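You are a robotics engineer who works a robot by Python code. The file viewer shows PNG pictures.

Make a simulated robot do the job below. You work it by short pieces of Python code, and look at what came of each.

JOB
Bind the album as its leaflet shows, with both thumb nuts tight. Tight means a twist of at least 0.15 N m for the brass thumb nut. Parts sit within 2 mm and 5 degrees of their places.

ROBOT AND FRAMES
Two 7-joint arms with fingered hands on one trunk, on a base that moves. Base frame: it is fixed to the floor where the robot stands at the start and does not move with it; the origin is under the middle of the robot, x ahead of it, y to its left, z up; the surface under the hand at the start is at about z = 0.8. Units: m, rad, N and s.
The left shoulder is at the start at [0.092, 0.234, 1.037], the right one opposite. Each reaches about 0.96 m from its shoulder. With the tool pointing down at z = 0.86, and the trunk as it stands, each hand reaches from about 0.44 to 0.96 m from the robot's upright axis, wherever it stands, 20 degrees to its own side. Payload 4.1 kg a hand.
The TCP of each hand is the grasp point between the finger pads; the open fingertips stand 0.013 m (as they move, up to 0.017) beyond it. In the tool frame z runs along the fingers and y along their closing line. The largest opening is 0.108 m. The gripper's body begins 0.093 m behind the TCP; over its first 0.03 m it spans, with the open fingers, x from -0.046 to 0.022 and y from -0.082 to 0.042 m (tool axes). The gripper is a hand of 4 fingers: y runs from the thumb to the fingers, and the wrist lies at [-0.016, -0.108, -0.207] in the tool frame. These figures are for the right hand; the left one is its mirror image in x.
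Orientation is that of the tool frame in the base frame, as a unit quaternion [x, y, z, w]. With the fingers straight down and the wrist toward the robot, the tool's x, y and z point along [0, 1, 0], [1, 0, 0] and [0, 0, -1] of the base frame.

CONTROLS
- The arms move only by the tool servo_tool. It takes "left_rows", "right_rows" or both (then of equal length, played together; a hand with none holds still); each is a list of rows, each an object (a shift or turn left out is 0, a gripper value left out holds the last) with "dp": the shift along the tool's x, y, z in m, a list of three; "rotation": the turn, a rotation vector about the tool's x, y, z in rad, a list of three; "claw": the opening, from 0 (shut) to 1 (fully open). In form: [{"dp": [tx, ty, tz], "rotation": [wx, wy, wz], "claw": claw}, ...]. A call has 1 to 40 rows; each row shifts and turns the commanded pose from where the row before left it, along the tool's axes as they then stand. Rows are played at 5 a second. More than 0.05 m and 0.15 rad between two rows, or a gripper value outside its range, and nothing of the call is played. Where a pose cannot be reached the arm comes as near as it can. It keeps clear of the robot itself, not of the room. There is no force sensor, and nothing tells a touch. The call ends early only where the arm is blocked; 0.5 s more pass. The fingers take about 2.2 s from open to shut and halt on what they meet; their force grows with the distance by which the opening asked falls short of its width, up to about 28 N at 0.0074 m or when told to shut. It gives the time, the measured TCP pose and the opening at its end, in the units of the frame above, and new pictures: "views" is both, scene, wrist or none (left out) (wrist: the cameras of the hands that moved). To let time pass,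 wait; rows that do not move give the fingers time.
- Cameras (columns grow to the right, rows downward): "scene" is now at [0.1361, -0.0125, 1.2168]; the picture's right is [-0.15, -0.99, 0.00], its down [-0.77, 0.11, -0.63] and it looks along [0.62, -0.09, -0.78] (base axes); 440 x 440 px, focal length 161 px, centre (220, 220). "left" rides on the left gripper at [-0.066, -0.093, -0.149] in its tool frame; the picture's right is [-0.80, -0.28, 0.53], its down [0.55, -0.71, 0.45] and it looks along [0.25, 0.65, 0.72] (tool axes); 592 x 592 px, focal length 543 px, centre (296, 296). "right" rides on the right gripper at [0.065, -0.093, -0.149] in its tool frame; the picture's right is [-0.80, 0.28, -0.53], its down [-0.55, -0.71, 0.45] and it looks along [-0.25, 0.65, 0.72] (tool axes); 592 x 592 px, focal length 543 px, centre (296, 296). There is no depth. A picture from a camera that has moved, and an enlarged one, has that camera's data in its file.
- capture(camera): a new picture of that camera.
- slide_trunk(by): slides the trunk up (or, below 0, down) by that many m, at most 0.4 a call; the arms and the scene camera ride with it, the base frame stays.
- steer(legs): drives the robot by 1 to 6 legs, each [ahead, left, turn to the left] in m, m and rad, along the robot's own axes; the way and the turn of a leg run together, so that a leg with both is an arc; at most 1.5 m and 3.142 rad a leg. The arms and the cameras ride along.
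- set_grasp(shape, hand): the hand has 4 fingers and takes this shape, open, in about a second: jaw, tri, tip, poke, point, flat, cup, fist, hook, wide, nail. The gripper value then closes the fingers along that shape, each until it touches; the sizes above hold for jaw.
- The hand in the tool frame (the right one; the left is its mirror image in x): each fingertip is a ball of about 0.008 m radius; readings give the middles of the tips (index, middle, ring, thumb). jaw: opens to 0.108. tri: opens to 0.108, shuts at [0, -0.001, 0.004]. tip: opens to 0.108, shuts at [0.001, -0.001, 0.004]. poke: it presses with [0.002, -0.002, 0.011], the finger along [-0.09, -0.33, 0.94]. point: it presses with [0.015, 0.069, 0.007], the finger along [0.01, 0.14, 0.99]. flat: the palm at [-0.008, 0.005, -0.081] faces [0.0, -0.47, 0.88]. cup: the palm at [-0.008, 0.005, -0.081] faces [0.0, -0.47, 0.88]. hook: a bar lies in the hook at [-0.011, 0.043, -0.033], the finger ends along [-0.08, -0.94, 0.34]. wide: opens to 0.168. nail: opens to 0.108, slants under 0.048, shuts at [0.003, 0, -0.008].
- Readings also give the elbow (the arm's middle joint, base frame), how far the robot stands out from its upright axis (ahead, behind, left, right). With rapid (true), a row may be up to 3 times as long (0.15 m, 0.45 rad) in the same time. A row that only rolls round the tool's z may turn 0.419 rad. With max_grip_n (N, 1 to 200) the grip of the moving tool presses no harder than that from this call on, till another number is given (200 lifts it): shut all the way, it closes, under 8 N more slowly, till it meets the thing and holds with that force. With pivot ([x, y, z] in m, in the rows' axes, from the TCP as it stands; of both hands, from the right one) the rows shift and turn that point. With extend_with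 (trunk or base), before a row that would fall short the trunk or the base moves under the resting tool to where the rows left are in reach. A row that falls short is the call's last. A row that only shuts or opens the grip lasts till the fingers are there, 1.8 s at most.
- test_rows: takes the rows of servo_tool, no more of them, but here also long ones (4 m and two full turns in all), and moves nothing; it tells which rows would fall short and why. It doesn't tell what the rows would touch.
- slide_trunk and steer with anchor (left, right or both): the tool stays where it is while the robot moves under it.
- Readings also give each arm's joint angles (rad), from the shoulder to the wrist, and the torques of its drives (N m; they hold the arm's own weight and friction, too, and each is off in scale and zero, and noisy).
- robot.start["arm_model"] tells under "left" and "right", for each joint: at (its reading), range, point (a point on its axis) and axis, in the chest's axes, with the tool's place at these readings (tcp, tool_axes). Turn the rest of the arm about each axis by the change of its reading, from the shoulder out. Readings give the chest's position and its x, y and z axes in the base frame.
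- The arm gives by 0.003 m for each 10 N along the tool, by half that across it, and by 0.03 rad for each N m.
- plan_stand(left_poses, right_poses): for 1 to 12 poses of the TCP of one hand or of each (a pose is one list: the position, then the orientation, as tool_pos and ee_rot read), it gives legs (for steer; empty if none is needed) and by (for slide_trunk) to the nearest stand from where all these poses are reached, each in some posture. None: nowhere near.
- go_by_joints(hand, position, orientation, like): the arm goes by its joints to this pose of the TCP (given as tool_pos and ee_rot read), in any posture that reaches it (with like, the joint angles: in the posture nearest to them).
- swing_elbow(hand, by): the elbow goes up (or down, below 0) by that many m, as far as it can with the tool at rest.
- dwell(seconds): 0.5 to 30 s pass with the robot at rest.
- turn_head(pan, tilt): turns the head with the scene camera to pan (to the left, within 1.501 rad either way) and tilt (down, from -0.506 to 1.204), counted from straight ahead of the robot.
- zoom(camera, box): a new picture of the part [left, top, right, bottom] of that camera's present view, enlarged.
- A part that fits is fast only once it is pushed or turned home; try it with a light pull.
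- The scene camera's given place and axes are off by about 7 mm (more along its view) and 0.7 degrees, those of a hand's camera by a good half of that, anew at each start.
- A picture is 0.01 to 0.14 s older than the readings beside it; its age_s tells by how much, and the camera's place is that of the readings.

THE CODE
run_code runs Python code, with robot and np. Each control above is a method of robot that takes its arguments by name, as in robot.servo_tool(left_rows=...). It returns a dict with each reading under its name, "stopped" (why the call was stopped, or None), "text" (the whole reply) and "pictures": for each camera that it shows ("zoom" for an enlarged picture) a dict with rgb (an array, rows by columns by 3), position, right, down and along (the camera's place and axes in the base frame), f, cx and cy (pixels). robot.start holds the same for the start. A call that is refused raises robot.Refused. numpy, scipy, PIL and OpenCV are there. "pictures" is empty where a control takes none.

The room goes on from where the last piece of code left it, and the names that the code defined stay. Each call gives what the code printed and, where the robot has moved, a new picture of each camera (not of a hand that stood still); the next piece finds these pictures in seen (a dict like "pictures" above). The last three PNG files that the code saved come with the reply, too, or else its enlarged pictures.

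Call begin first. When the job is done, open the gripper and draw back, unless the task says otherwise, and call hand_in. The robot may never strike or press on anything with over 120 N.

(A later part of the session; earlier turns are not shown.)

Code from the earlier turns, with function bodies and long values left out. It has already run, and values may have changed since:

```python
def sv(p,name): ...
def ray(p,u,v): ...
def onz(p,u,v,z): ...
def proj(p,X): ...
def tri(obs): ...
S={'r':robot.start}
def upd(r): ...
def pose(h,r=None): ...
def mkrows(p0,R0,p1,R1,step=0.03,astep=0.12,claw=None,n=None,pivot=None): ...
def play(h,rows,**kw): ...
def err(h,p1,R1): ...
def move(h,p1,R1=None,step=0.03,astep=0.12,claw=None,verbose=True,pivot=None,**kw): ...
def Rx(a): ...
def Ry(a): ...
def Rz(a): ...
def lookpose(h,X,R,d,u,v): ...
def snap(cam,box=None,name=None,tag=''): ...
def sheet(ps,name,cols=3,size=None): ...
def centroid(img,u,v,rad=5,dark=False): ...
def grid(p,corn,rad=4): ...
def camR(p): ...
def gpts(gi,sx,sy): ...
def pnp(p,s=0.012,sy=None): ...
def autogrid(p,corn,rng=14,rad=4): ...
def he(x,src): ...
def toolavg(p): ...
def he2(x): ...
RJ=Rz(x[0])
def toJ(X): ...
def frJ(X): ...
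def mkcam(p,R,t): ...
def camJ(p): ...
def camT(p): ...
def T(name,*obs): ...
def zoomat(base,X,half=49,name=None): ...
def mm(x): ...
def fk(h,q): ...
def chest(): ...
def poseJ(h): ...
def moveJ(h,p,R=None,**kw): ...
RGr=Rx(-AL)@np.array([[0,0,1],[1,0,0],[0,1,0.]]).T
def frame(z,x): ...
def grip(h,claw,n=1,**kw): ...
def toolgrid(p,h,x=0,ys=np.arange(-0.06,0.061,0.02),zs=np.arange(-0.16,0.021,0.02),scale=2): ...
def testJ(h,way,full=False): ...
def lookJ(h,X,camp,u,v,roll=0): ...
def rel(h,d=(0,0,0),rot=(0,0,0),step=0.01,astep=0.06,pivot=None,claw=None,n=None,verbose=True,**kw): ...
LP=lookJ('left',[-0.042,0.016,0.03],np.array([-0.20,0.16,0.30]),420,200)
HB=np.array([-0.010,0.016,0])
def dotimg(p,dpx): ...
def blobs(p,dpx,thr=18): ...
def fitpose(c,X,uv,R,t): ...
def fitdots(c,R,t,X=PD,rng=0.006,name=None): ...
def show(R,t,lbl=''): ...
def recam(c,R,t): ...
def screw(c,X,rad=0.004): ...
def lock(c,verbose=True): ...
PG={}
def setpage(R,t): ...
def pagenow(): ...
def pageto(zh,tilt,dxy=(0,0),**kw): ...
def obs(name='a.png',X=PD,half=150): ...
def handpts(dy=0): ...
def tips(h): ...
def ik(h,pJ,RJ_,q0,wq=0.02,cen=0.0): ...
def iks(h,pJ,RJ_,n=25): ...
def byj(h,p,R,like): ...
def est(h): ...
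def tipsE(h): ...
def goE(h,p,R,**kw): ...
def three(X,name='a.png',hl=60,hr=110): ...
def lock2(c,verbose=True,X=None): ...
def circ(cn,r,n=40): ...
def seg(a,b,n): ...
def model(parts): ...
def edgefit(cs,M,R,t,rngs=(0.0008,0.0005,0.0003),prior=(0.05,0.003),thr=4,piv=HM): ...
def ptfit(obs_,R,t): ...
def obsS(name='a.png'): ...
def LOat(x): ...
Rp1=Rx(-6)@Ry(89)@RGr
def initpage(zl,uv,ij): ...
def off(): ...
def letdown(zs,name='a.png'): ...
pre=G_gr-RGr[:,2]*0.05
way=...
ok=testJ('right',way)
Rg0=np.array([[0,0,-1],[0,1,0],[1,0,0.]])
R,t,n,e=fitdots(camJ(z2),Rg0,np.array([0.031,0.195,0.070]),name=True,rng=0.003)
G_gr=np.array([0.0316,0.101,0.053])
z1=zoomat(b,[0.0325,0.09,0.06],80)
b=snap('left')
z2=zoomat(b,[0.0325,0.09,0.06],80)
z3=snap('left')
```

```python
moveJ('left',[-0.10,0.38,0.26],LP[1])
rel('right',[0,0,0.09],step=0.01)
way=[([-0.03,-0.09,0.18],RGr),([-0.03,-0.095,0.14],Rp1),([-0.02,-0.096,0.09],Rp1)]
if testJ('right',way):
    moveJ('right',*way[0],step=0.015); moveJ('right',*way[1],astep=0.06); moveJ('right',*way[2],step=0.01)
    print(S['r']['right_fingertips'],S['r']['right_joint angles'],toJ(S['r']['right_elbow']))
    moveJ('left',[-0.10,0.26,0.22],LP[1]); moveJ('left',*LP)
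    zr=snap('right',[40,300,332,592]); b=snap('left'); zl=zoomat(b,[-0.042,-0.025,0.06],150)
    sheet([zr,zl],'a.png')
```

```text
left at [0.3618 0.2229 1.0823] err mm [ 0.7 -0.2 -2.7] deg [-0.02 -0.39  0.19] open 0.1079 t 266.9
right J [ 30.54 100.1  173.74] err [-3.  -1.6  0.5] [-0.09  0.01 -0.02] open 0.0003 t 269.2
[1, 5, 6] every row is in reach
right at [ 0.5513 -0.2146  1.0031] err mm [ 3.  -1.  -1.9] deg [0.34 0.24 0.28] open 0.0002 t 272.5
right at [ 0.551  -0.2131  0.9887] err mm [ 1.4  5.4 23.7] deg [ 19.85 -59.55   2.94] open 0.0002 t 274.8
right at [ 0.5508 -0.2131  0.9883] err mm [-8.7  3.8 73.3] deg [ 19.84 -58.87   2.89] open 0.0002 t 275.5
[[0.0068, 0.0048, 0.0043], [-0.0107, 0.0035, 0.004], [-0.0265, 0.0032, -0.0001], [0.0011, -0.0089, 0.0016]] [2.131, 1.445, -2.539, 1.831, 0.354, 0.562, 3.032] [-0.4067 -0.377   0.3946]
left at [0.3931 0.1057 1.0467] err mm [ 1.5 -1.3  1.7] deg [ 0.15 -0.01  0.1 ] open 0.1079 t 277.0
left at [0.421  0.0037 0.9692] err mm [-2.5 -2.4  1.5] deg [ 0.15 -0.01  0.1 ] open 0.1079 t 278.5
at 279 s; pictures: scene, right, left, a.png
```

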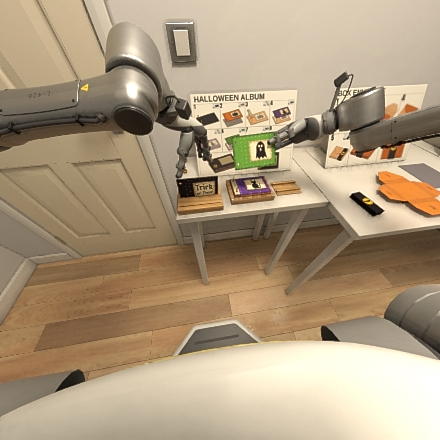

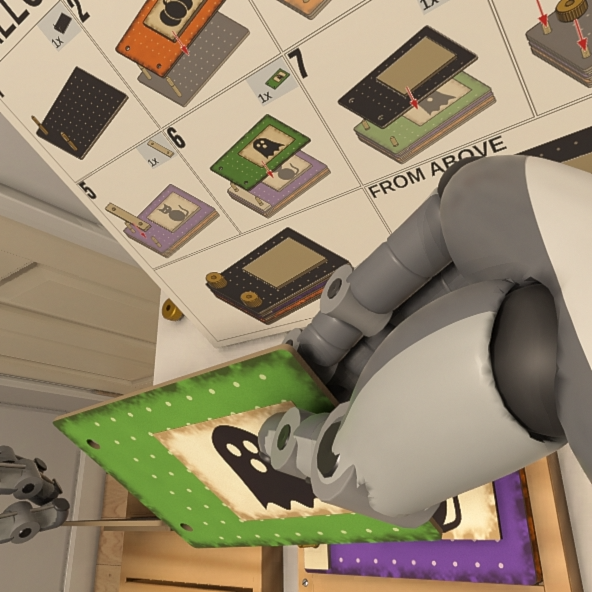

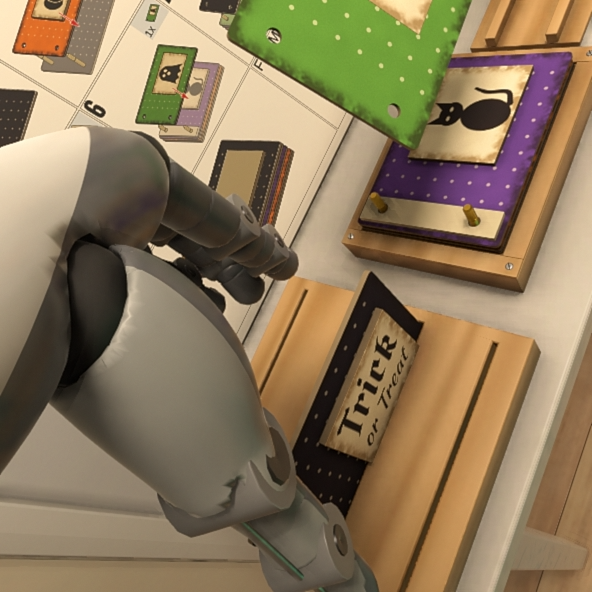

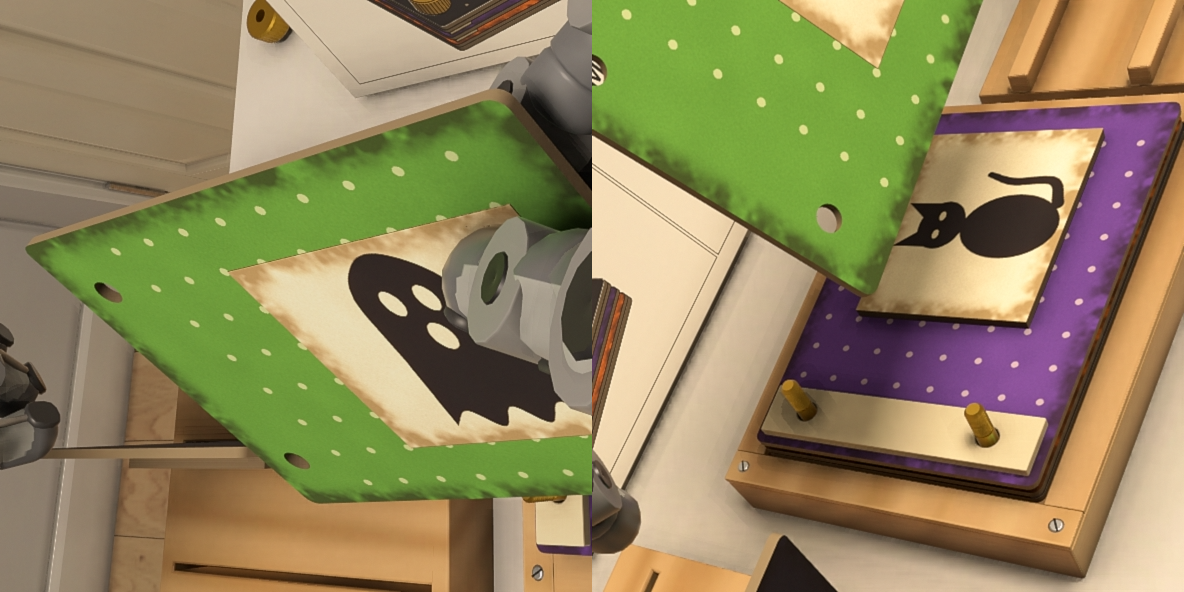

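```python
def jpath(h,q1,pts,n=9):
    q=np.array(S['r'][h+'_joint angles']); c_,A_=chest()
    for s in np.linspace(0,1,n):
        p,R,P=fk(h,q+(q1-q)*s); W=toJ((np.array(pts)@R.T+p)@A_+c_)
        print(round(s,2),'tcp',toJ(c_+A_.T@p).round(3),'min',W.min(0).round(3),'max',W.max(0).round(3),'elbow',toJ(c_+A_.T@P[3]).round(2))
corn=np.array([[0.008,0.028,0],[-0.092,0.028,0],[0.008,-0.112,0],[-0.092,-0.112,0]])@PG['R'].T+PG['t']
pts=np.vstack([corn,[[0.065,-0.093,-0.149],[0,0.05,-0.03]]])
p2=np.array([-0.04,-0.095,0.17])
q2,e,m,el=ik('right',p2,Rp1,[1.22,1.152,-0.941,1.368,2.358,-1.62,1.778]); print(q2,e,m); jpath('right',q2,pts)
R45=Ry(30)@RGr
q3,e,m,el=ik('right',p2,R45,[1.2,1.4,-1.0,1.8,2.2,-0.7,1.3]); print(q3,e,m); jpath('right',q3,pts)
```

```text
[ 1.3154  1.2067 -0.9087  1.4004  2.429  -1.6874  1.885 ] 1.561799366535388e-05 0.3196932619759991
0.0 tcp [-0.032 -0.09   0.166] min [-0.167 -0.205  0.119] max [ 0.017 -0.07   0.309] elbow [-0.41 -0.38  0.39]
0.12 tcp [ 0.06  -0.107  0.205] min [-0.075 -0.21   0.157] max [ 0.102 -0.063  0.338] elbow [-0.39 -0.38  0.38]
0.25 tcp [ 0.127 -0.14   0.228] min [ 0.002 -0.219  0.18 ] max [ 0.157 -0.074  0.357] elbow [-0.37 -0.37  0.37]
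0.38 tcp [ 0.164 -0.175  0.224] min [ 0.051 -0.233  0.176] max [ 0.198 -0.094  0.361] elbow [-0.36 -0.37  0.36]
0.5 tcp [ 0.172 -0.194  0.196] min [ 0.075 -0.25   0.151] max [ 0.211 -0.101  0.35 ] elbow [-0.34 -0.37  0.34]
0.62 tcp [ 0.15  -0.188  0.158] min [ 0.066 -0.249  0.121] max [ 0.196 -0.096  0.327] elbow [-0.33 -0.36  0.32]
0.75 tcp [ 0.102 -0.157  0.132] min [ 0.029 -0.241  0.105] max [ 0.154 -0.082  0.299] elbow [-0.32 -0.36  0.3 ]
0.88 tcp [ 0.036 -0.118  0.135] min [-0.026 -0.222  0.098] max [ 0.094 -0.071  0.279] elbow [-0.32 -0.37  0.27]
1.0 tcp [-0.04  -0.095  0.17 ] min [-0.089 -0.202  0.123] max [ 0.07  -0.064  0.298] elbow [-0.31 -0.37  0.25]
[ 1.1667  1.5311 -0.9449  1.905   2.299  -0.7775  1.1917] 3.0264177395822323e-05 0.563342713826779
0.0 tcp [-0.032 -0.09   0.166] min [-0.167 -0.205  0.119] max [ 0.017 -0.07   0.309] elbow [-0.41 -0.38  0.39]
0.12 tcp [ 0.018 -0.09   0.194] min [-0.119 -0.207  0.146] max [ 0.065 -0.064  0.323] elbow [-0.4  -0.39  0.38]
0.25 tcp [ 0.056 -0.103  0.21 ] min [-0.079 -0.212  0.162] max [ 0.099 -0.065  0.33 ] elbow [-0.4  -0.39  0.36]
0.38 tcp [ 0.08  -0.12   0.211] min [-0.051 -0.218  0.163] max [ 0.119 -0.07   0.33 ] elbow [-0.39 -0.4   0.34]
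0.5 tcp [ 0.089 -0.135  0.2  ] min [-0.041 -0.224  0.152] max [ 0.124 -0.077  0.325] elbow [-0.39 -0.4   0.33]
0.62 tcp [ 0.081 -0.139  0.182] min [-0.05  -0.226  0.134] max [ 0.116 -0.08   0.317] elbow [-0.4  -0.41  0.31]
0.75 tcp [ 0.056 -0.132  0.166] min [-0.077 -0.225  0.12 ] max [ 0.093 -0.079  0.31 ] elbow [-0.4  -0.42  0.29]
0.88 tcp [ 0.015 -0.116  0.161] min [-0.121 -0.219  0.115] max [ 0.057 -0.076  0.308] elbow [-0.41 -0.42  0.28]
1.0 tcp [-0.04  -0.095  0.17 ] min [-0.174 -0.213  0.124] max [ 0.008 -0.076  0.314] elbow [-0.42 -0.43  0.27]
at 279 s; pictures: none, as the robot has not moved
```

```python
moveJ('left',[-0.12,0.36,0.26],LP[1])
def st(h): print(h,mm(poseJ(h)[0]),np.array(S['r'][h+'_joint angles']),'elbow',toJ(S['r'][h+'_elbow']).round(3))
way=[([-0.03,-0.07,0.19],RGr),([-0.06,0.0,0.19],RGr)]
if testJ('right',way):
    moveJ('right',*way[0],astep=0.06,step=0.015); st('right'); moveJ('right',*way[1],step=0.015); st('right')
    for i in range(2):
        upd(robot.swing_elbow(hand='right',by=-0.06)); st('right')
```

```text
left at [0.3502 0.2005 1.0842] err mm [ 3.4  1.8 -0.8] deg [-0.17  0.06  0.05] open 0.1079 t 281.4
[1, 2] every row is in reach
right at [ 0.542  -0.1933  1.0164] err mm [-1.2  1.   1.4] deg [ 0.08 -0.03 -0.08] open 0.0002 t 283.5
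right [-30.93 -68.72 191.44] [ 1.669  1.613 -1.895  2.063  0.707  0.251  2.29 ] elbow [-0.439 -0.421  0.326]
right at [ 0.4963 -0.1352  1.0145] err mm [-0.1 -1.  -0.5] deg [ 0.14  0.04 -0.04] open 0.0002 t 285.0
right [-60.35  -0.91 189.54] [ 1.19   1.55  -1.251  2.258  0.817 -0.094  2.173] elbow [-0.426 -0.428  0.269]
right [-60.81  -1.1  189.54] [ 0.883  1.457 -0.777  2.285  1.23  -0.321  1.766] elbow [-0.423 -0.434  0.213]
right [-60.64  -1.24 189.64] [ 0.712  1.319 -0.483  2.279  1.312 -0.527  1.646] elbow [-0.413 -0.428  0.151]
at 287 s; pictures: scene, right, left
```

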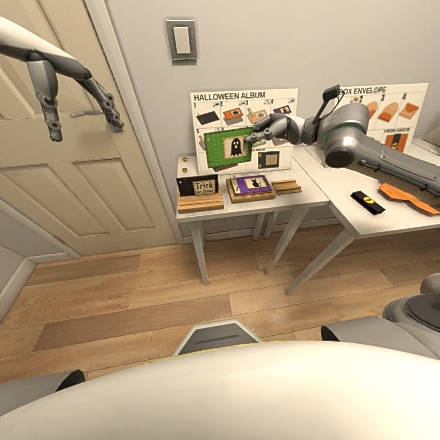

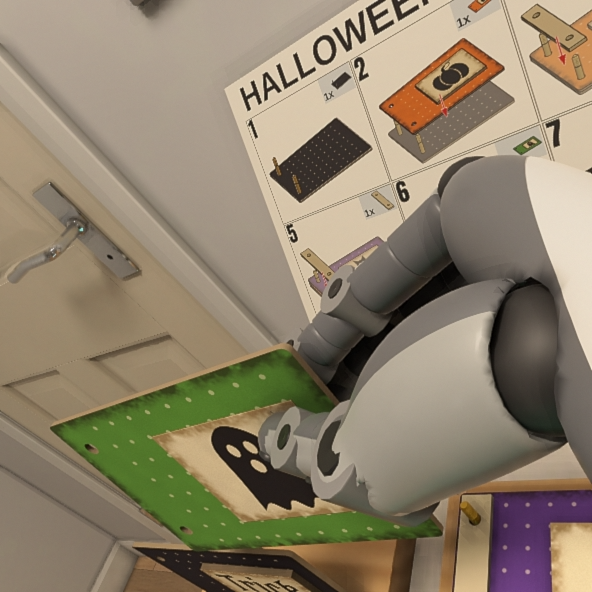

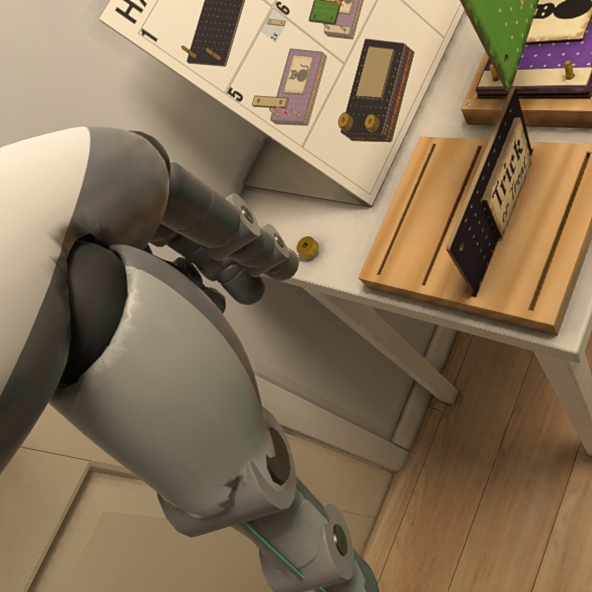

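```python
def moveJ(h,p,R=None,**kw):
    P=frJ(np.array(p,float)); Rb=pose(h)[1] if R is None else RJ@R
    r=move(h,P,Rb,**kw); e=err(h,P,Rb)
    if np.linalg.norm(e[0])>9 or np.linalg.norm(e[1])>2.5: st(h); raise RuntimeError('fell short')
    return r
way=[([-0.05,-0.05,0.18],Ry(30)@RGr),([-0.03,-0.095,0.14],Rp1),([-0.02,-0.096,0.09],Rp1)]
if testJ('right',way):
    moveJ('right',*way[0],step=0.015,astep=0.06); st('right'); moveJ('right',*way[1],astep=0.06); moveJ('right',*way[2],step=0.01); st('right')
    moveJ('left',[-0.10,0.26,0.22],LP[1]); moveJ('left',*LP)
    zr=snap('right',[40,300,332,592]); b=snap('left'); zl=zoomat(b,[-0.042,-0.025,0.06],150)
    sheet([zr,zl],'a.png')
```

```text
[2, 5, 6] every row is in reach
right at [ 0.5202 -0.18    1.0048] err mm [ 1.4  0.  -0.2] deg [ 0.02 -0.33  0.05] open 0.0 t 289.6
right [-48.63 -50.31 179.84] [ 0.878  1.363 -0.483  2.028  1.953 -0.92   1.529] elbow [-0.401 -0.427  0.193]
right at [ 0.5494 -0.2175  0.9649] err mm [-0.2  1.  -0.1] deg [-0.15  0.06  0.48] open 0.0 t 293.8
right at [ 0.5585 -0.2176  0.9148] err mm [-1.  -0.7 -0.2] deg [-0.1   0.19 -0.52] open 0.0 t 295.5
right [-21.15 -96.42  89.84] [ 1.124  1.108 -0.759  1.384  2.265 -1.684  1.854] elbow [-0.306 -0.361  0.188]
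left at [0.3919 0.1068 1.0432] err mm [ 0.3 -0.2 -1.8] deg [-0.17  0.06  0.05] open 0.1079 t 297.6
left at [0.4224 0.0076 0.9671] err mm [-1.1  1.5 -0.6] deg [ 0.12  0.   -0.47] open 0.1079 t 299.1
at 299 s; pictures: scene, right, left, a.png
```

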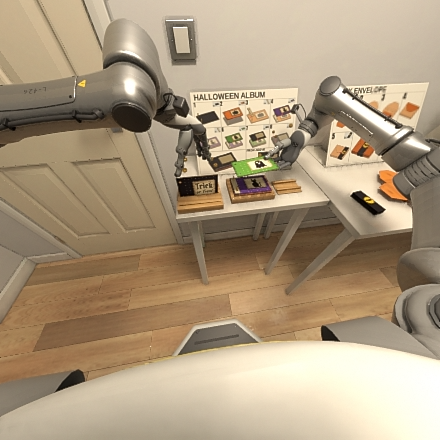

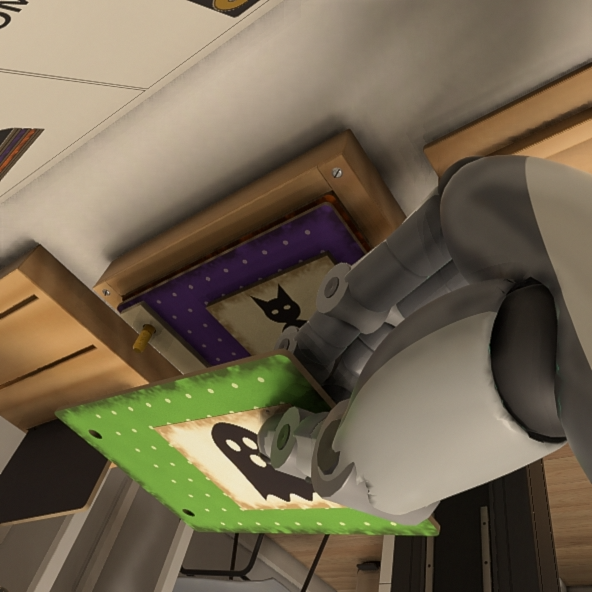

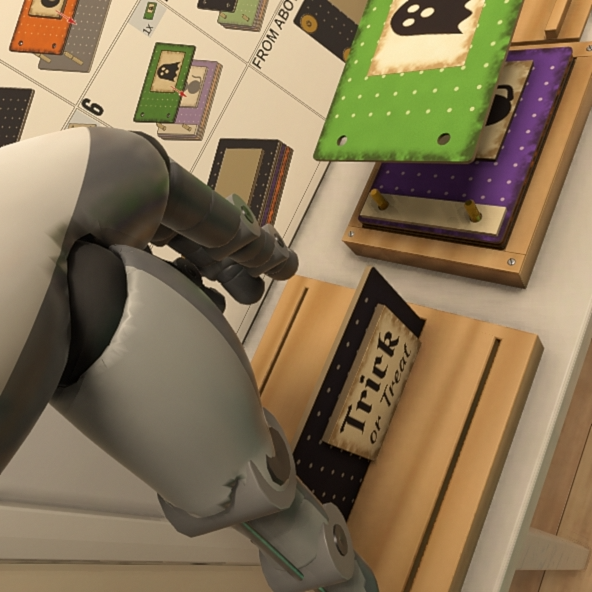

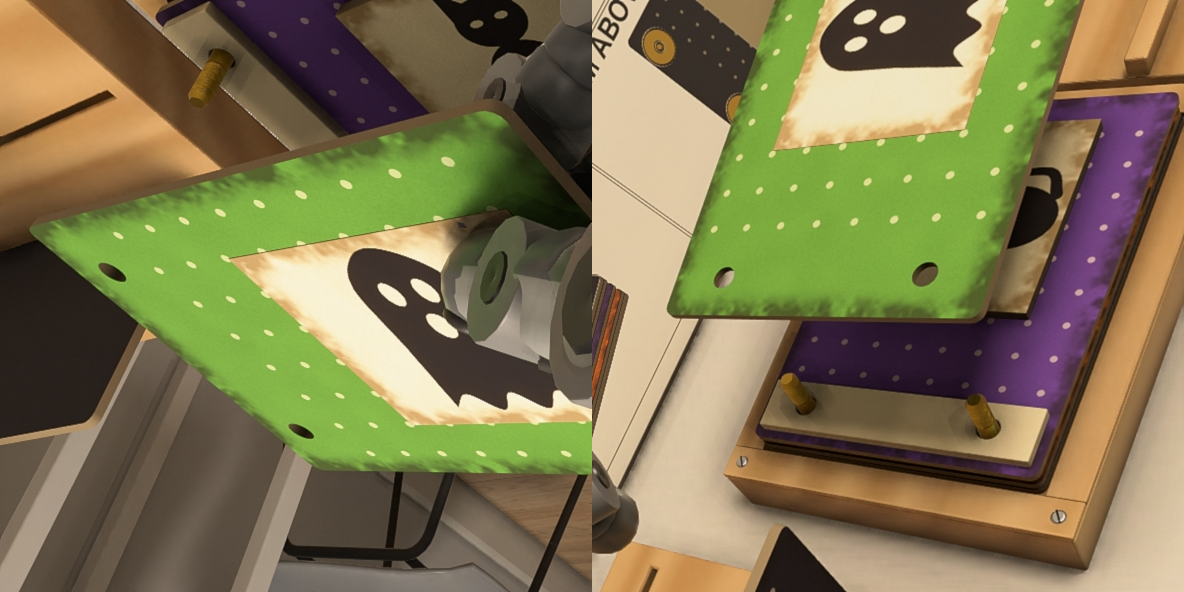

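```python
initpage(zl,[(714-592,229),(981-592,215),(1019-592,88),(752-592,124)],[(0,0),(0,7),(3,7),(3,0)])
pageto(0.040,11,step=0.006); obs(); print(off()); handpts()
pageto(0.035,11,step=0.002,astep=0.02); obs(); print(off()); handpts()
```

```text
screws 2 corr [ 0.62 -0.04 -0.19] res [-0.04 -0.04  0.03  0.05]
[0.6782 0.7078 0.9155 0.8981]
init HB [-10.95  12.78  80.13] HF [-74.83  11.73  84.03] rpy [-6.31  3.49  0.94]
25 0.10601031382013347
right J [-22.75 -91.86  60.44] err [-0.6  0.4  2.8] [0.23 0.24 0.21] open 0.0 t 300.8
screws 2 corr [ 0.19 -0.15 -0.35] res [-0.03 -0.03  0.04  0.03]
left  HB [-11.91  16.36  40.5 ] HF [-75.91  15.69  40.33] rpy [-11.58  -0.15   0.6 ]
   dots 30 0.08
right HB [-12.36  16.55  40.56] HF [-76.36  15.97  40.4 ] rpy [-11.59  -0.14   0.52]
0.001983901926809688
[[-34.0, -89.0, 41.0], [-29.0, -105.0, 28.0], [-24.0, -119.0, 22.0], [-19.0, -133.0, 16.0], [-44.0, -115.0, 31.0], [-40.0, -129.0, 25.0], [-34.0, -144.0, 21.0], [-2.0, -183.0, 31.0], [-25.0, -195.0, 34.0]]
right J [-21.13 -92.39  51.54] err [ 0.8 -0.3 -2.3] [ 0.01 -0.18  0.08] open 0.0001 t 302.1
screws 2 corr [ 0.16 -0.12 -0.31] res [-0.03 -0.03  0.03  0.04]
left  HB [-9.11 16.06 34.95] HF [-73.11  16.28  34.81] rpy [-10.68  -0.12  -0.19]
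   dots 30 0.09
right HB [-9.1  15.51 34.47] HF [-73.09  15.81  34.3 ] rpy [-10.69  -0.16  -0.27]
0.000909131981628202
[[-32.0, -89.0, 32.0], [-27.0, -105.0, 19.0], [-22.0, -119.0, 12.0], [-18.0, -133.0, 7.0], [-43.0, -115.0, 21.0], [-38.0, -129.0, 16.0], [-33.0, -144.0, 12.0], [-1.0, -183.0, 21.0], [-24.0, -195.0, 24.0]]
at 302 s; pictures: scene, right, a.png
```

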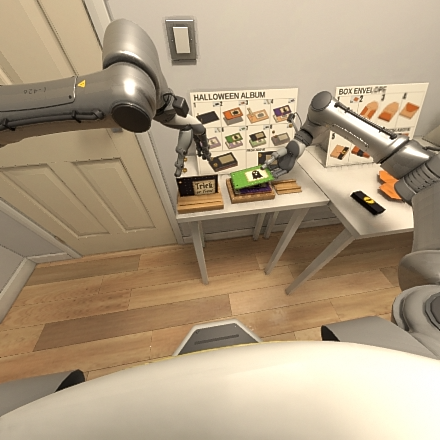

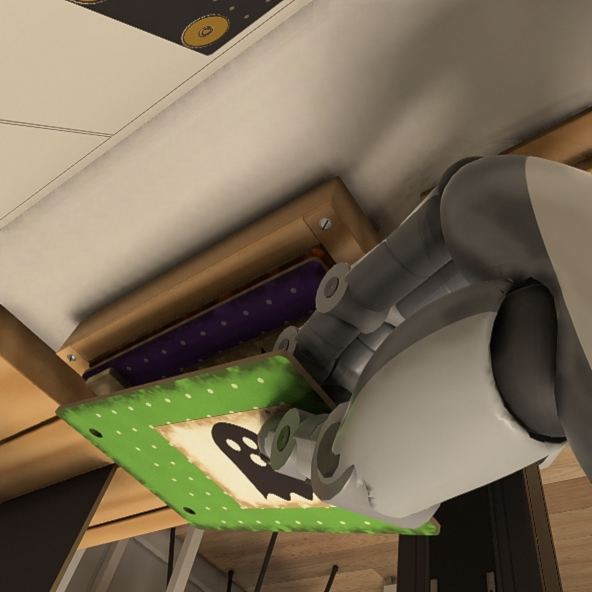

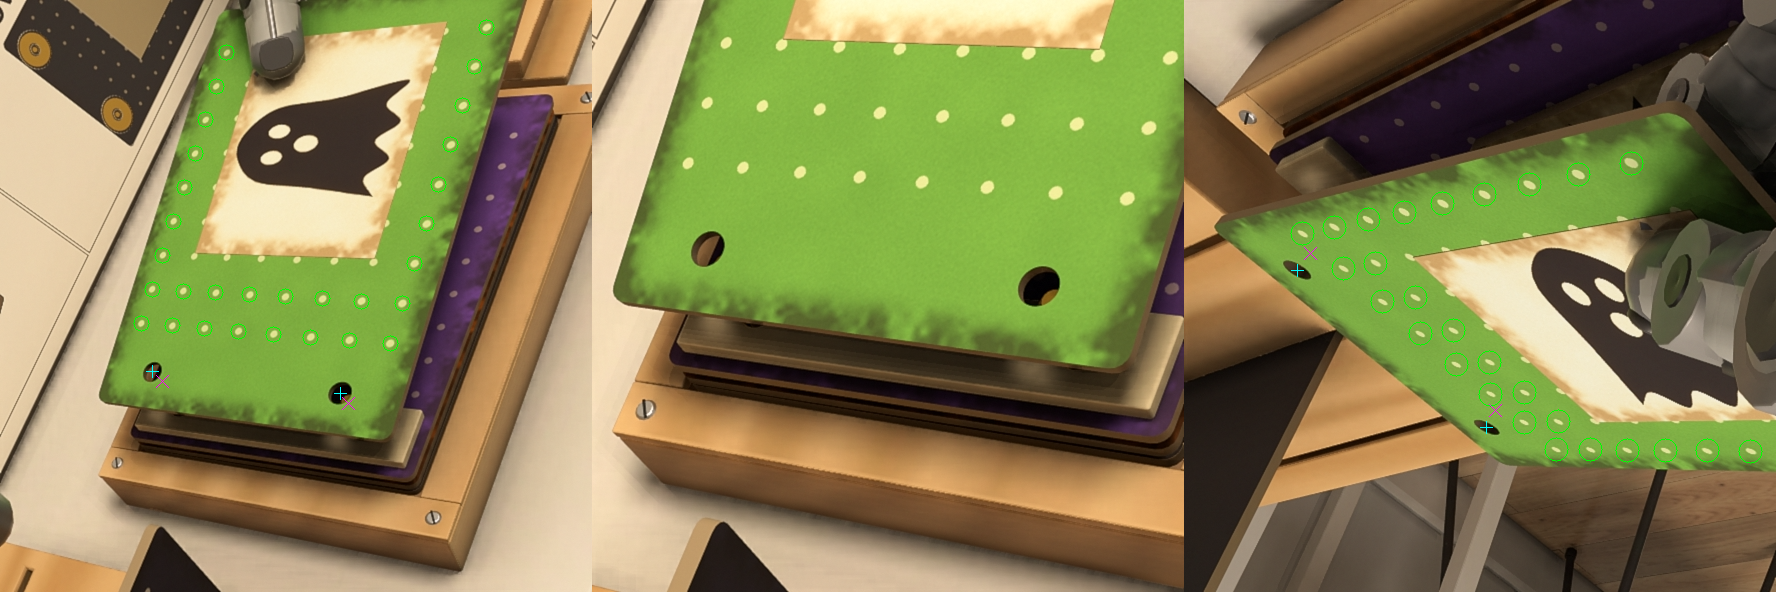

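```python
pageto(0.0322,12,step=0.001,astep=0.01); obs(); print(off())
if off()<0.0011:
    pageto(0.025,14.5,step=0.001,astep=0.01); obs('b.png'); handpts()
```

```text
right J [-20.62 -92.42  50.34] err [ 1.  -0.6 -0.9] [ 0.33  0.18 -0.05] open 0.0003 t 303.2
screws 2 corr [ 0.14 -0.11 -0.29] res [-0.02 -0.03  0.03  0.04]
left  HB [-9.44 16.47 32.83] HF [-73.44  16.71  32.91] rpy [-11.56   0.07  -0.22]
   dots 30 0.1
right HB [-9.33 15.23 31.76] HF [-73.33  15.45  31.87] rpy [-11.57   0.1   -0.19]
0.0007189130251640811
right J [-21.68 -91.73  49.44] err [-0.9 -0.2  1.4] [-0.4  -0.21 -0.18] open 0.0 t 304.9
screws 2 corr [ 0.11 -0.09 -0.25] res [-0.02 -0.01  0.03  0.01]
left  HB [-9.64 15.76 24.62] HF [-73.64  15.78  24.36] rpy [-14.98  -0.23  -0.01]
   dots 30 0.08
right HB [-9.9  15.3  23.62] HF [-73.9   15.32  23.33] rpy [-15.07  -0.27  -0.01]
[[-33.0, -90.0, 30.0], [-28.0, -107.0, 18.0], [-23.0, -121.0, 12.0], [-18.0, -136.0, 8.0], [-43.0, -117.0, 21.0], [-39.0, -131.0, 17.0], [-34.0, -146.0, 14.0], [-2.0, -184.0, 26.0], [-24.0, -196.0, 29.0]]
at 305 s; pictures: scene, right, a.png, b.png
```

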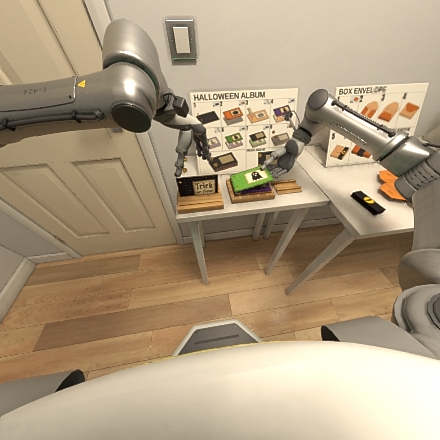

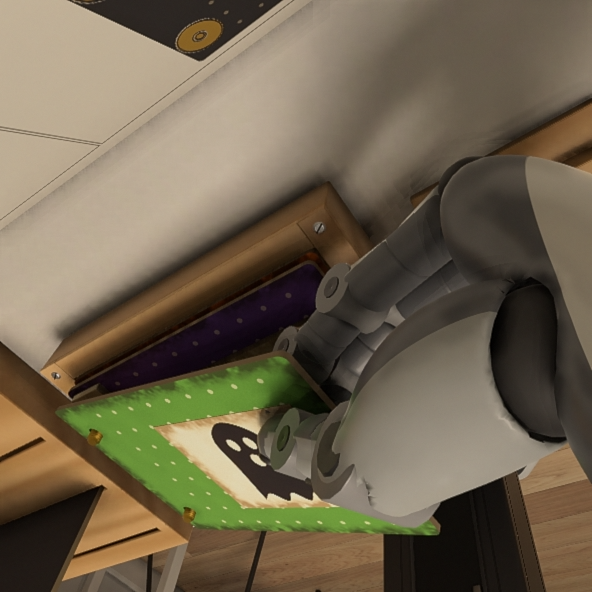

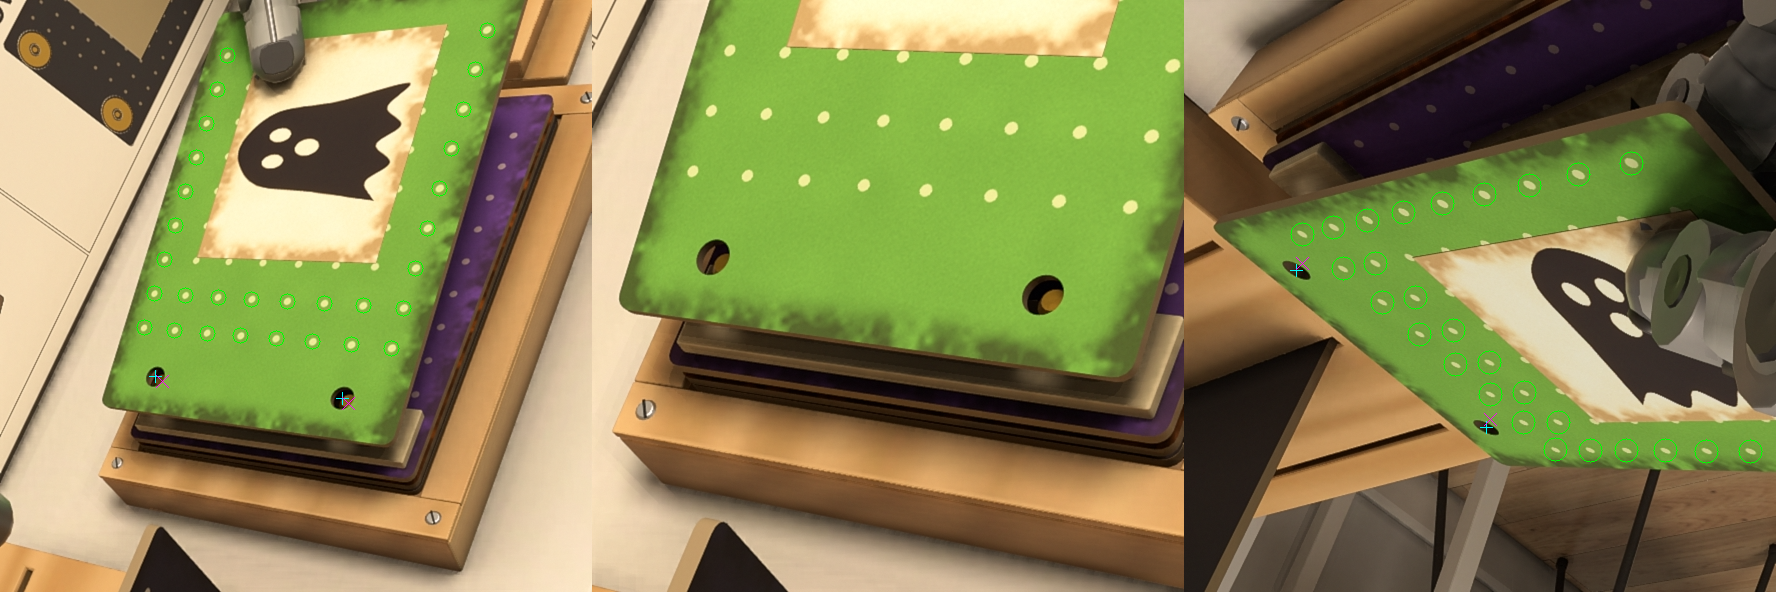

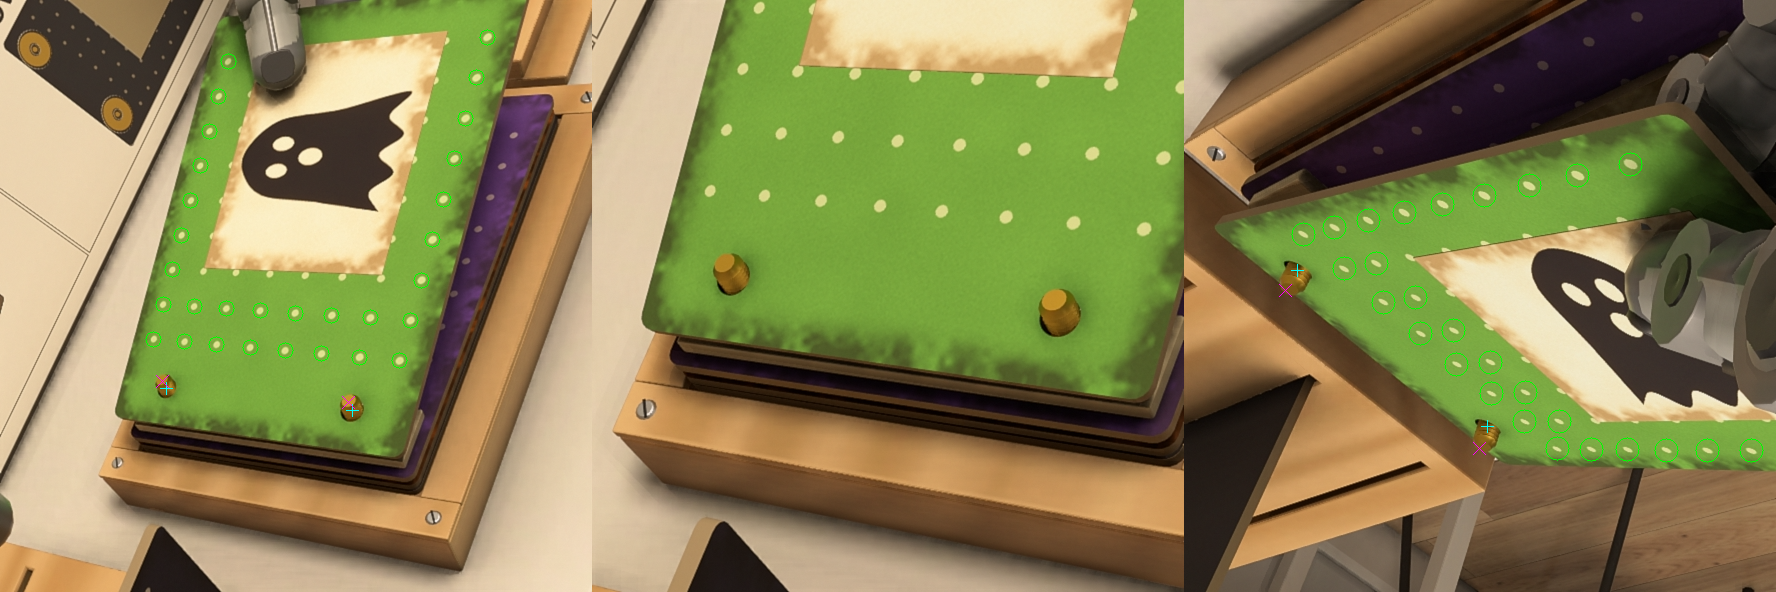

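```python
pageto(0.0205,16.5,step=0.001,astep=0.01); handpts()
def letdown(zs,zp,name='a.png',claw=0.16,up=0.005):
    "zs: top of the plaque under the page, zp: top of the page under it"
    rel('right',[0,0,up],claw=claw,n=4); grip('right',claw); handpts(0.008)
    t0=tipsE('right')[0]; print(mm(t0))
    rel('right',[0,-0.094-t0[1],max(zs+0.014,zp+0.0195)-t0[2]],[-19,0,0],pivot=t0,step=0.002,astep=0.04); handpts(0.008)
    b=snap('scene'); z1=zoomat(b,[-0.042,-0.07,0.03],37)
    t0=tipsE('right')[0]; print(mm(t0))
    rel('right',[0,-0.111-t0[1],max(zs+0.0095,zp+0.013)-t0[2]],[-9,0,0],pivot=t0,step=0.002,astep=0.04); handpts(0.008)
    t0=tipsE('right')[0]; print(mm(t0))
    rel('right',[0,-0.128-t0[1],-0.001],step=0.0015); handpts(0.008)
    b=snap('scene'); z3=zoomat(b,[-0.042,-0.07,0.03],37)
    b=snap('left'); z2=zoomat(b,[-0.042,-0.04,0.01],150)
    sheet([z1,z2,z3],name); return z2
z2=letdown(0.013,0.009,claw=0.14)
c=lock(camJ(z2)); R2,t2,n,e=fitdots(c,np.eye(3),np.array([0,0,0.0155]),rng=0.003); show(R2,t2,'green'); print(n,e,mm(R2@[-0.042,-0.042,0]+t2))
```

```text
right J [-22.88 -89.24  48.34] err [-1.   1.2  0.2] [-0.06  0.3   0.01] open 0.0003 t 306.0
[[-34.0, -88.0, 29.0], [-29.0, -105.0, 17.0], [-25.0, -120.0, 12.0], [-20.0, -135.0, 8.0], [-45.0, -115.0, 21.0], [-40.0, -129.0, 17.0], [-35.0, -145.0, 14.0], [-3.0, -182.0, 27.0], [-25.0, -194.0, 31.0]]
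right J [-22.47 -89.25  52.74] err [ 0.4 -0.  -0.6] [ 0.07 -0.07  0.11] open 0.0167 t 307.3
right opening 0.0143 [[0.0092, 0.0144, 0.0044], [-0.0101, 0.0153, 0.0043], [-0.0276, 0.0154, 0.0006], [-0.0003, -0.0161, 0.0033]]
[[-34.0, -91.0, 25.0], [-28.0, -108.0, 14.0], [-23.0, -122.0, 9.0], [-19.0, -137.0, 5.0], [-44.0, -117.0, 17.0], [-39.0, -131.0, 13.0], [-34.0, -147.0, 11.0], [-2.0, -185.0, 24.0], [-24.0, -197.0, 28.0]]
[-15.01 -86.22  36.67]
right J [-22.51 -92.13  45.94] err [-0.  -0.3  1.4] [ 0.27 -0.26 -0.09] open 0.0142 t 309.9
[[-33.0, -102.0, 20.0], [-28.0, -122.0, 15.0], [-23.0, -137.0, 15.0], [-19.0, -152.0, 16.0], [-44.0, -130.0, 22.0], [-39.0, -144.0, 22.0], [-34.0, -160.0, 25.0], [-2.0, -192.0, 49.0], [-24.0, -202.0, 57.0]]
[-14.38 -94.02  29.91]
right J [ -22.52 -104.75   38.04] err [-0.   1.9 -0. ] [ 0.14  0.15 -0.24] open 0.0142 t 311.9
[[-34.0, -118.0, 14.0], [-28.0, -139.0, 12.0], [-24.0, -154.0, 14.0], [-19.0, -169.0, 18.0], [-44.0, -146.0, 20.0], [-39.0, -160.0, 23.0], [-34.0, -175.0, 28.0], [-2.0, -203.0, 57.0], [-25.0, -211.0, 66.0]]
[ -14.38 -109.08   22.84]
right J [ -22.16 -125.42   35.54] err [ 0.4 -1.7 -1.5] [0. 0. 0.] open 0.0142 t 314.9
[[-33.0, -139.0, 12.0], [-28.0, -160.0, 10.0], [-23.0, -175.0, 12.0], [-19.0, -190.0, 15.0], [-44.0, -166.0, 17.0], [-39.0, -181.0, 20.0], [-34.0, -196.0, 25.0], [-2.0, -223.0, 54.0], [-24.0, -232.0, 63.0]]
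screws 2 corr [ 0.08 -0.09 -0.2 ] res [-0.02 -0.03  0.02  0.03]
green HB [-10.1   16.39  15.94] HF [-74.1   16.13  15.95] rpy [0.04 0.02 0.23]
30 0.0980076720853525 [-41.86 -41.74  15.9 ]
at 315 s; pictures: scene, right, a.png
```

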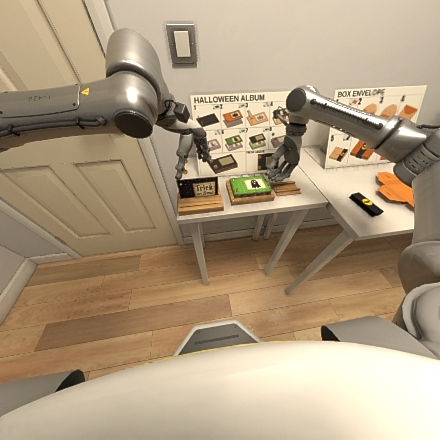

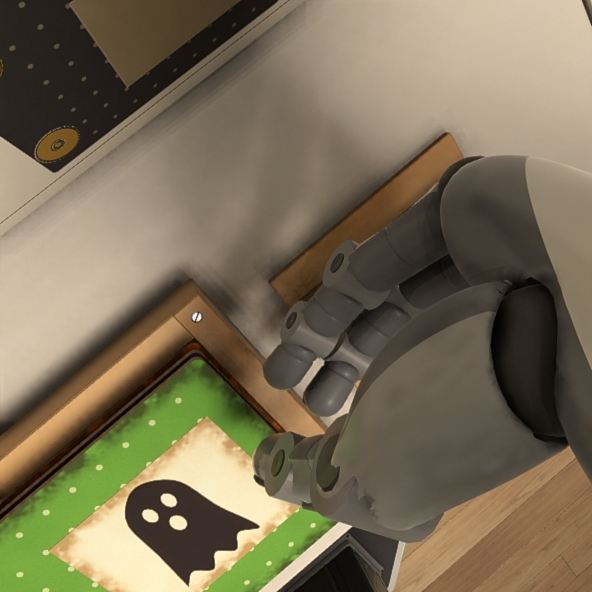

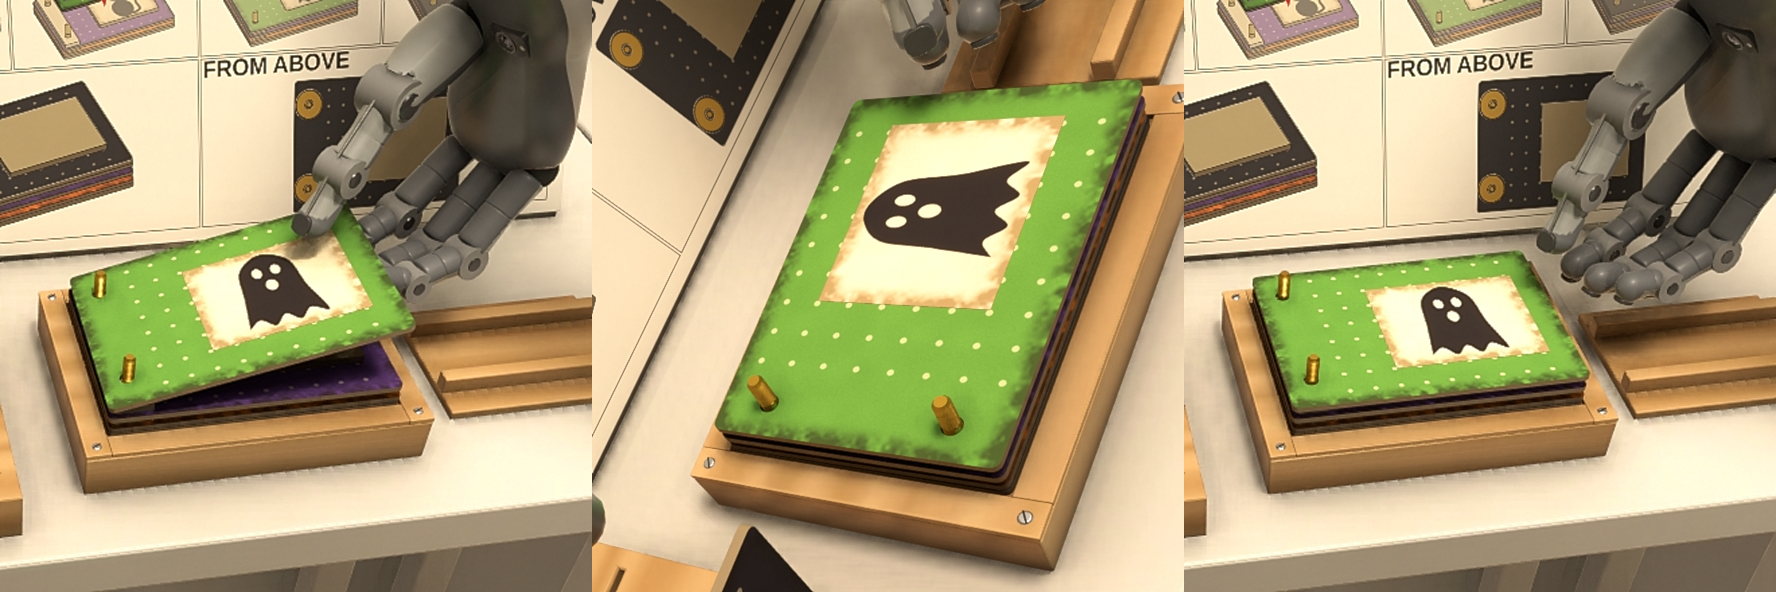

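```python
TOP={'R':R2,'t':t2}
rel('right',[0,-0.01,0.08],step=0.015)
moveJ('left',[-0.10,0.30,0.24],LP[1])
G_bl=np.array([-0.063,0.100,0.053]); pre=G_bl-RGr[:,2]*0.05
way=[([-0.05,-0.06,0.16],Ry(35)@RGr),([-0.063,0.01,0.15],RGr),(pre+[0,0,0.03],RGr),(pre,RGr),(G_bl,RGr),(G_bl+[0,0,0.08],RGr)]
if testJ('right',way):
    moveJ('right',*way[0],claw=0.15); st('right'); moveJ('right',*way[1]); st('right'); moveJ('right',*way[2]); st('right')
    moveJ('left',*LOat(-0.063))
```

```text
right J [ -21.22 -133.63  115.14] err [ 0.9  1.8 -0.4] [-0.   -0.1  -0.04] open 0.0141 t 316.4
left at [0.3836 0.1455 1.0654] err mm [ 2.2 -0.2  0.4] deg [ 0.04 -0.07  0.04] open 0.1079 t 318.6
[3, 5, 6, 7, 8, 9] every row is in reach
right at [ 0.5194 -0.1913  0.9867] err mm [-1.9 -1.6  1.7] deg [-0.28 -0.54  0.3 ] open 0.0149 t 321.0
right [-52.28 -61.04 161.74] [ 1.     1.452 -0.719  1.997  2.112 -0.852  1.435] elbow [-0.411 -0.428  0.236]
right at [ 0.4915 -0.1244  0.976 ] err mm [0.5 0.9 1. ] deg [ 0.14  0.04 -0.04] open 0.0149 t 322.8
right [-62.24  10.76 151.04] [ 0.749  1.363 -0.737  2.293  1.031 -0.347  1.833] elbow [-0.417 -0.428  0.173]
right at [ 0.4789 -0.0852  0.9236] err mm [-1.1 -1.5 -1.5] deg [0.12 0.17 0.05] open 0.0149 t 323.7
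right [-64.45  51.87  98.64] [ 0.651  1.162 -0.738  2.283  0.77  -0.445  1.909] elbow [-0.395 -0.405  0.098]
left at [0.497  0.0962 1.0027] err mm [-0.3 -0.4 -1.1] deg [-0.27  0.4   0.09] open 0.1079 t 326.4
at 326 s; pictures: scene, right, left
```

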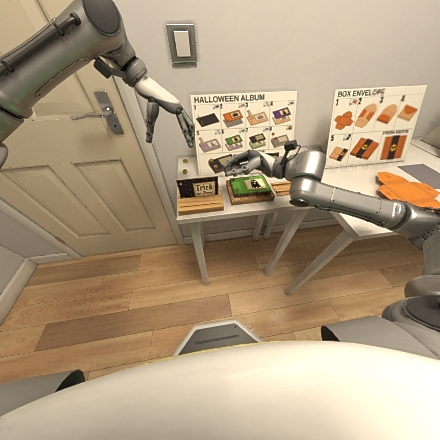

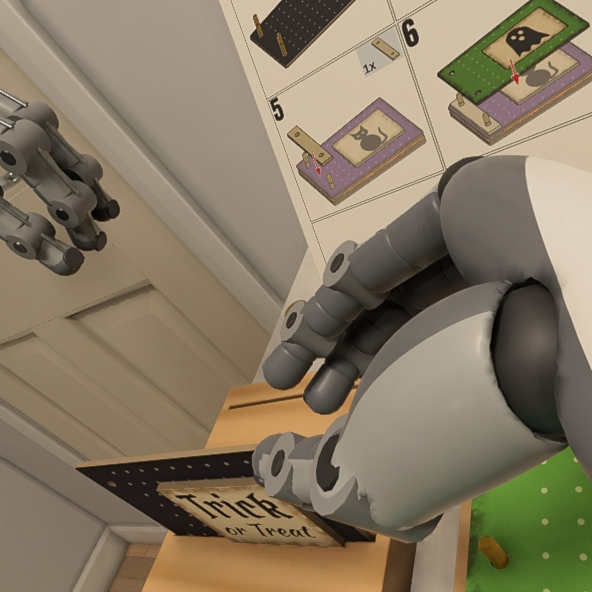

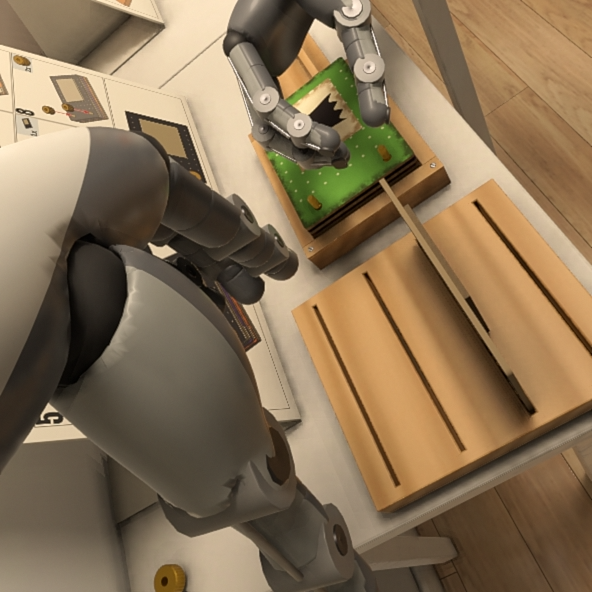

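```python
upd(robot.swing_elbow(hand='right',by=0.06)); st('right')
goE('right',pre,RGr,step=0.012); st('right')
b=snap('right'); z2=zoomat(b,[-0.062,0.15,0.04],150); c2=camJ(z2)
R,t,n,e=fitdots(c2,Rg0,np.array([-0.0622,0.195,0.073]),name=True,rng=0.003); print(n,e,'face at grip',mm(R@[-0.018,-0.093,0]+t),mm(R@HB+t))
goE('right',G_bl-RGr[:,2]*0.02,RGr,step=0.008); goE('right',G_bl,RGr,step=0.005); st('right')
print(mm(tipsE('right')))
b=snap('left'); z1=zoomat(b,[-0.063,0.09,0.06],80)
sheet([z1,c2['dbg']],'a.png')
```

```text
right [-64.9   49.41  99.84] [ 0.834  1.29  -1.042  2.234  0.387 -0.253  2.342] elbow [-0.392 -0.415  0.154]
right J [-61.39  54.89  68.04] err [ 2.   2.7 -2.5] [-0.17  0.26 -0.07] open 0.0149 t 328.4
right [-61.39  54.89  68.04] [ 0.773  1.236 -1.033  2.204  0.347 -0.255  2.309] elbow [-0.389 -0.409  0.128]
20 0.2585370575420778 face at grip [-63.16 101.7   54.4 ] [-63.4  210.69  62.46]
right J [-63.17  81.93  61.14] err [-0.9  0.6  1.3] [-0.21  0.2  -0.04] open 0.0149 t 329.6
right J [-63.75  99.77  51.84] err [-0.3 -0.4 -1.4] [ 0.11 -0.23 -0.03] open 0.0149 t 330.8
right [-63.75  99.77  51.84] [ 0.745  1.087 -1.018  2.201  0.276 -0.374  2.297] elbow [-0.364 -0.382  0.083]
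[[-49.63 106.77  59.52]
 [-48.64 100.56  41.35]
 [-48.47  90.75  26.18]
 [-80.09 102.54  50.8 ]]
at 331 s; pictures: scene, right, a.png
```

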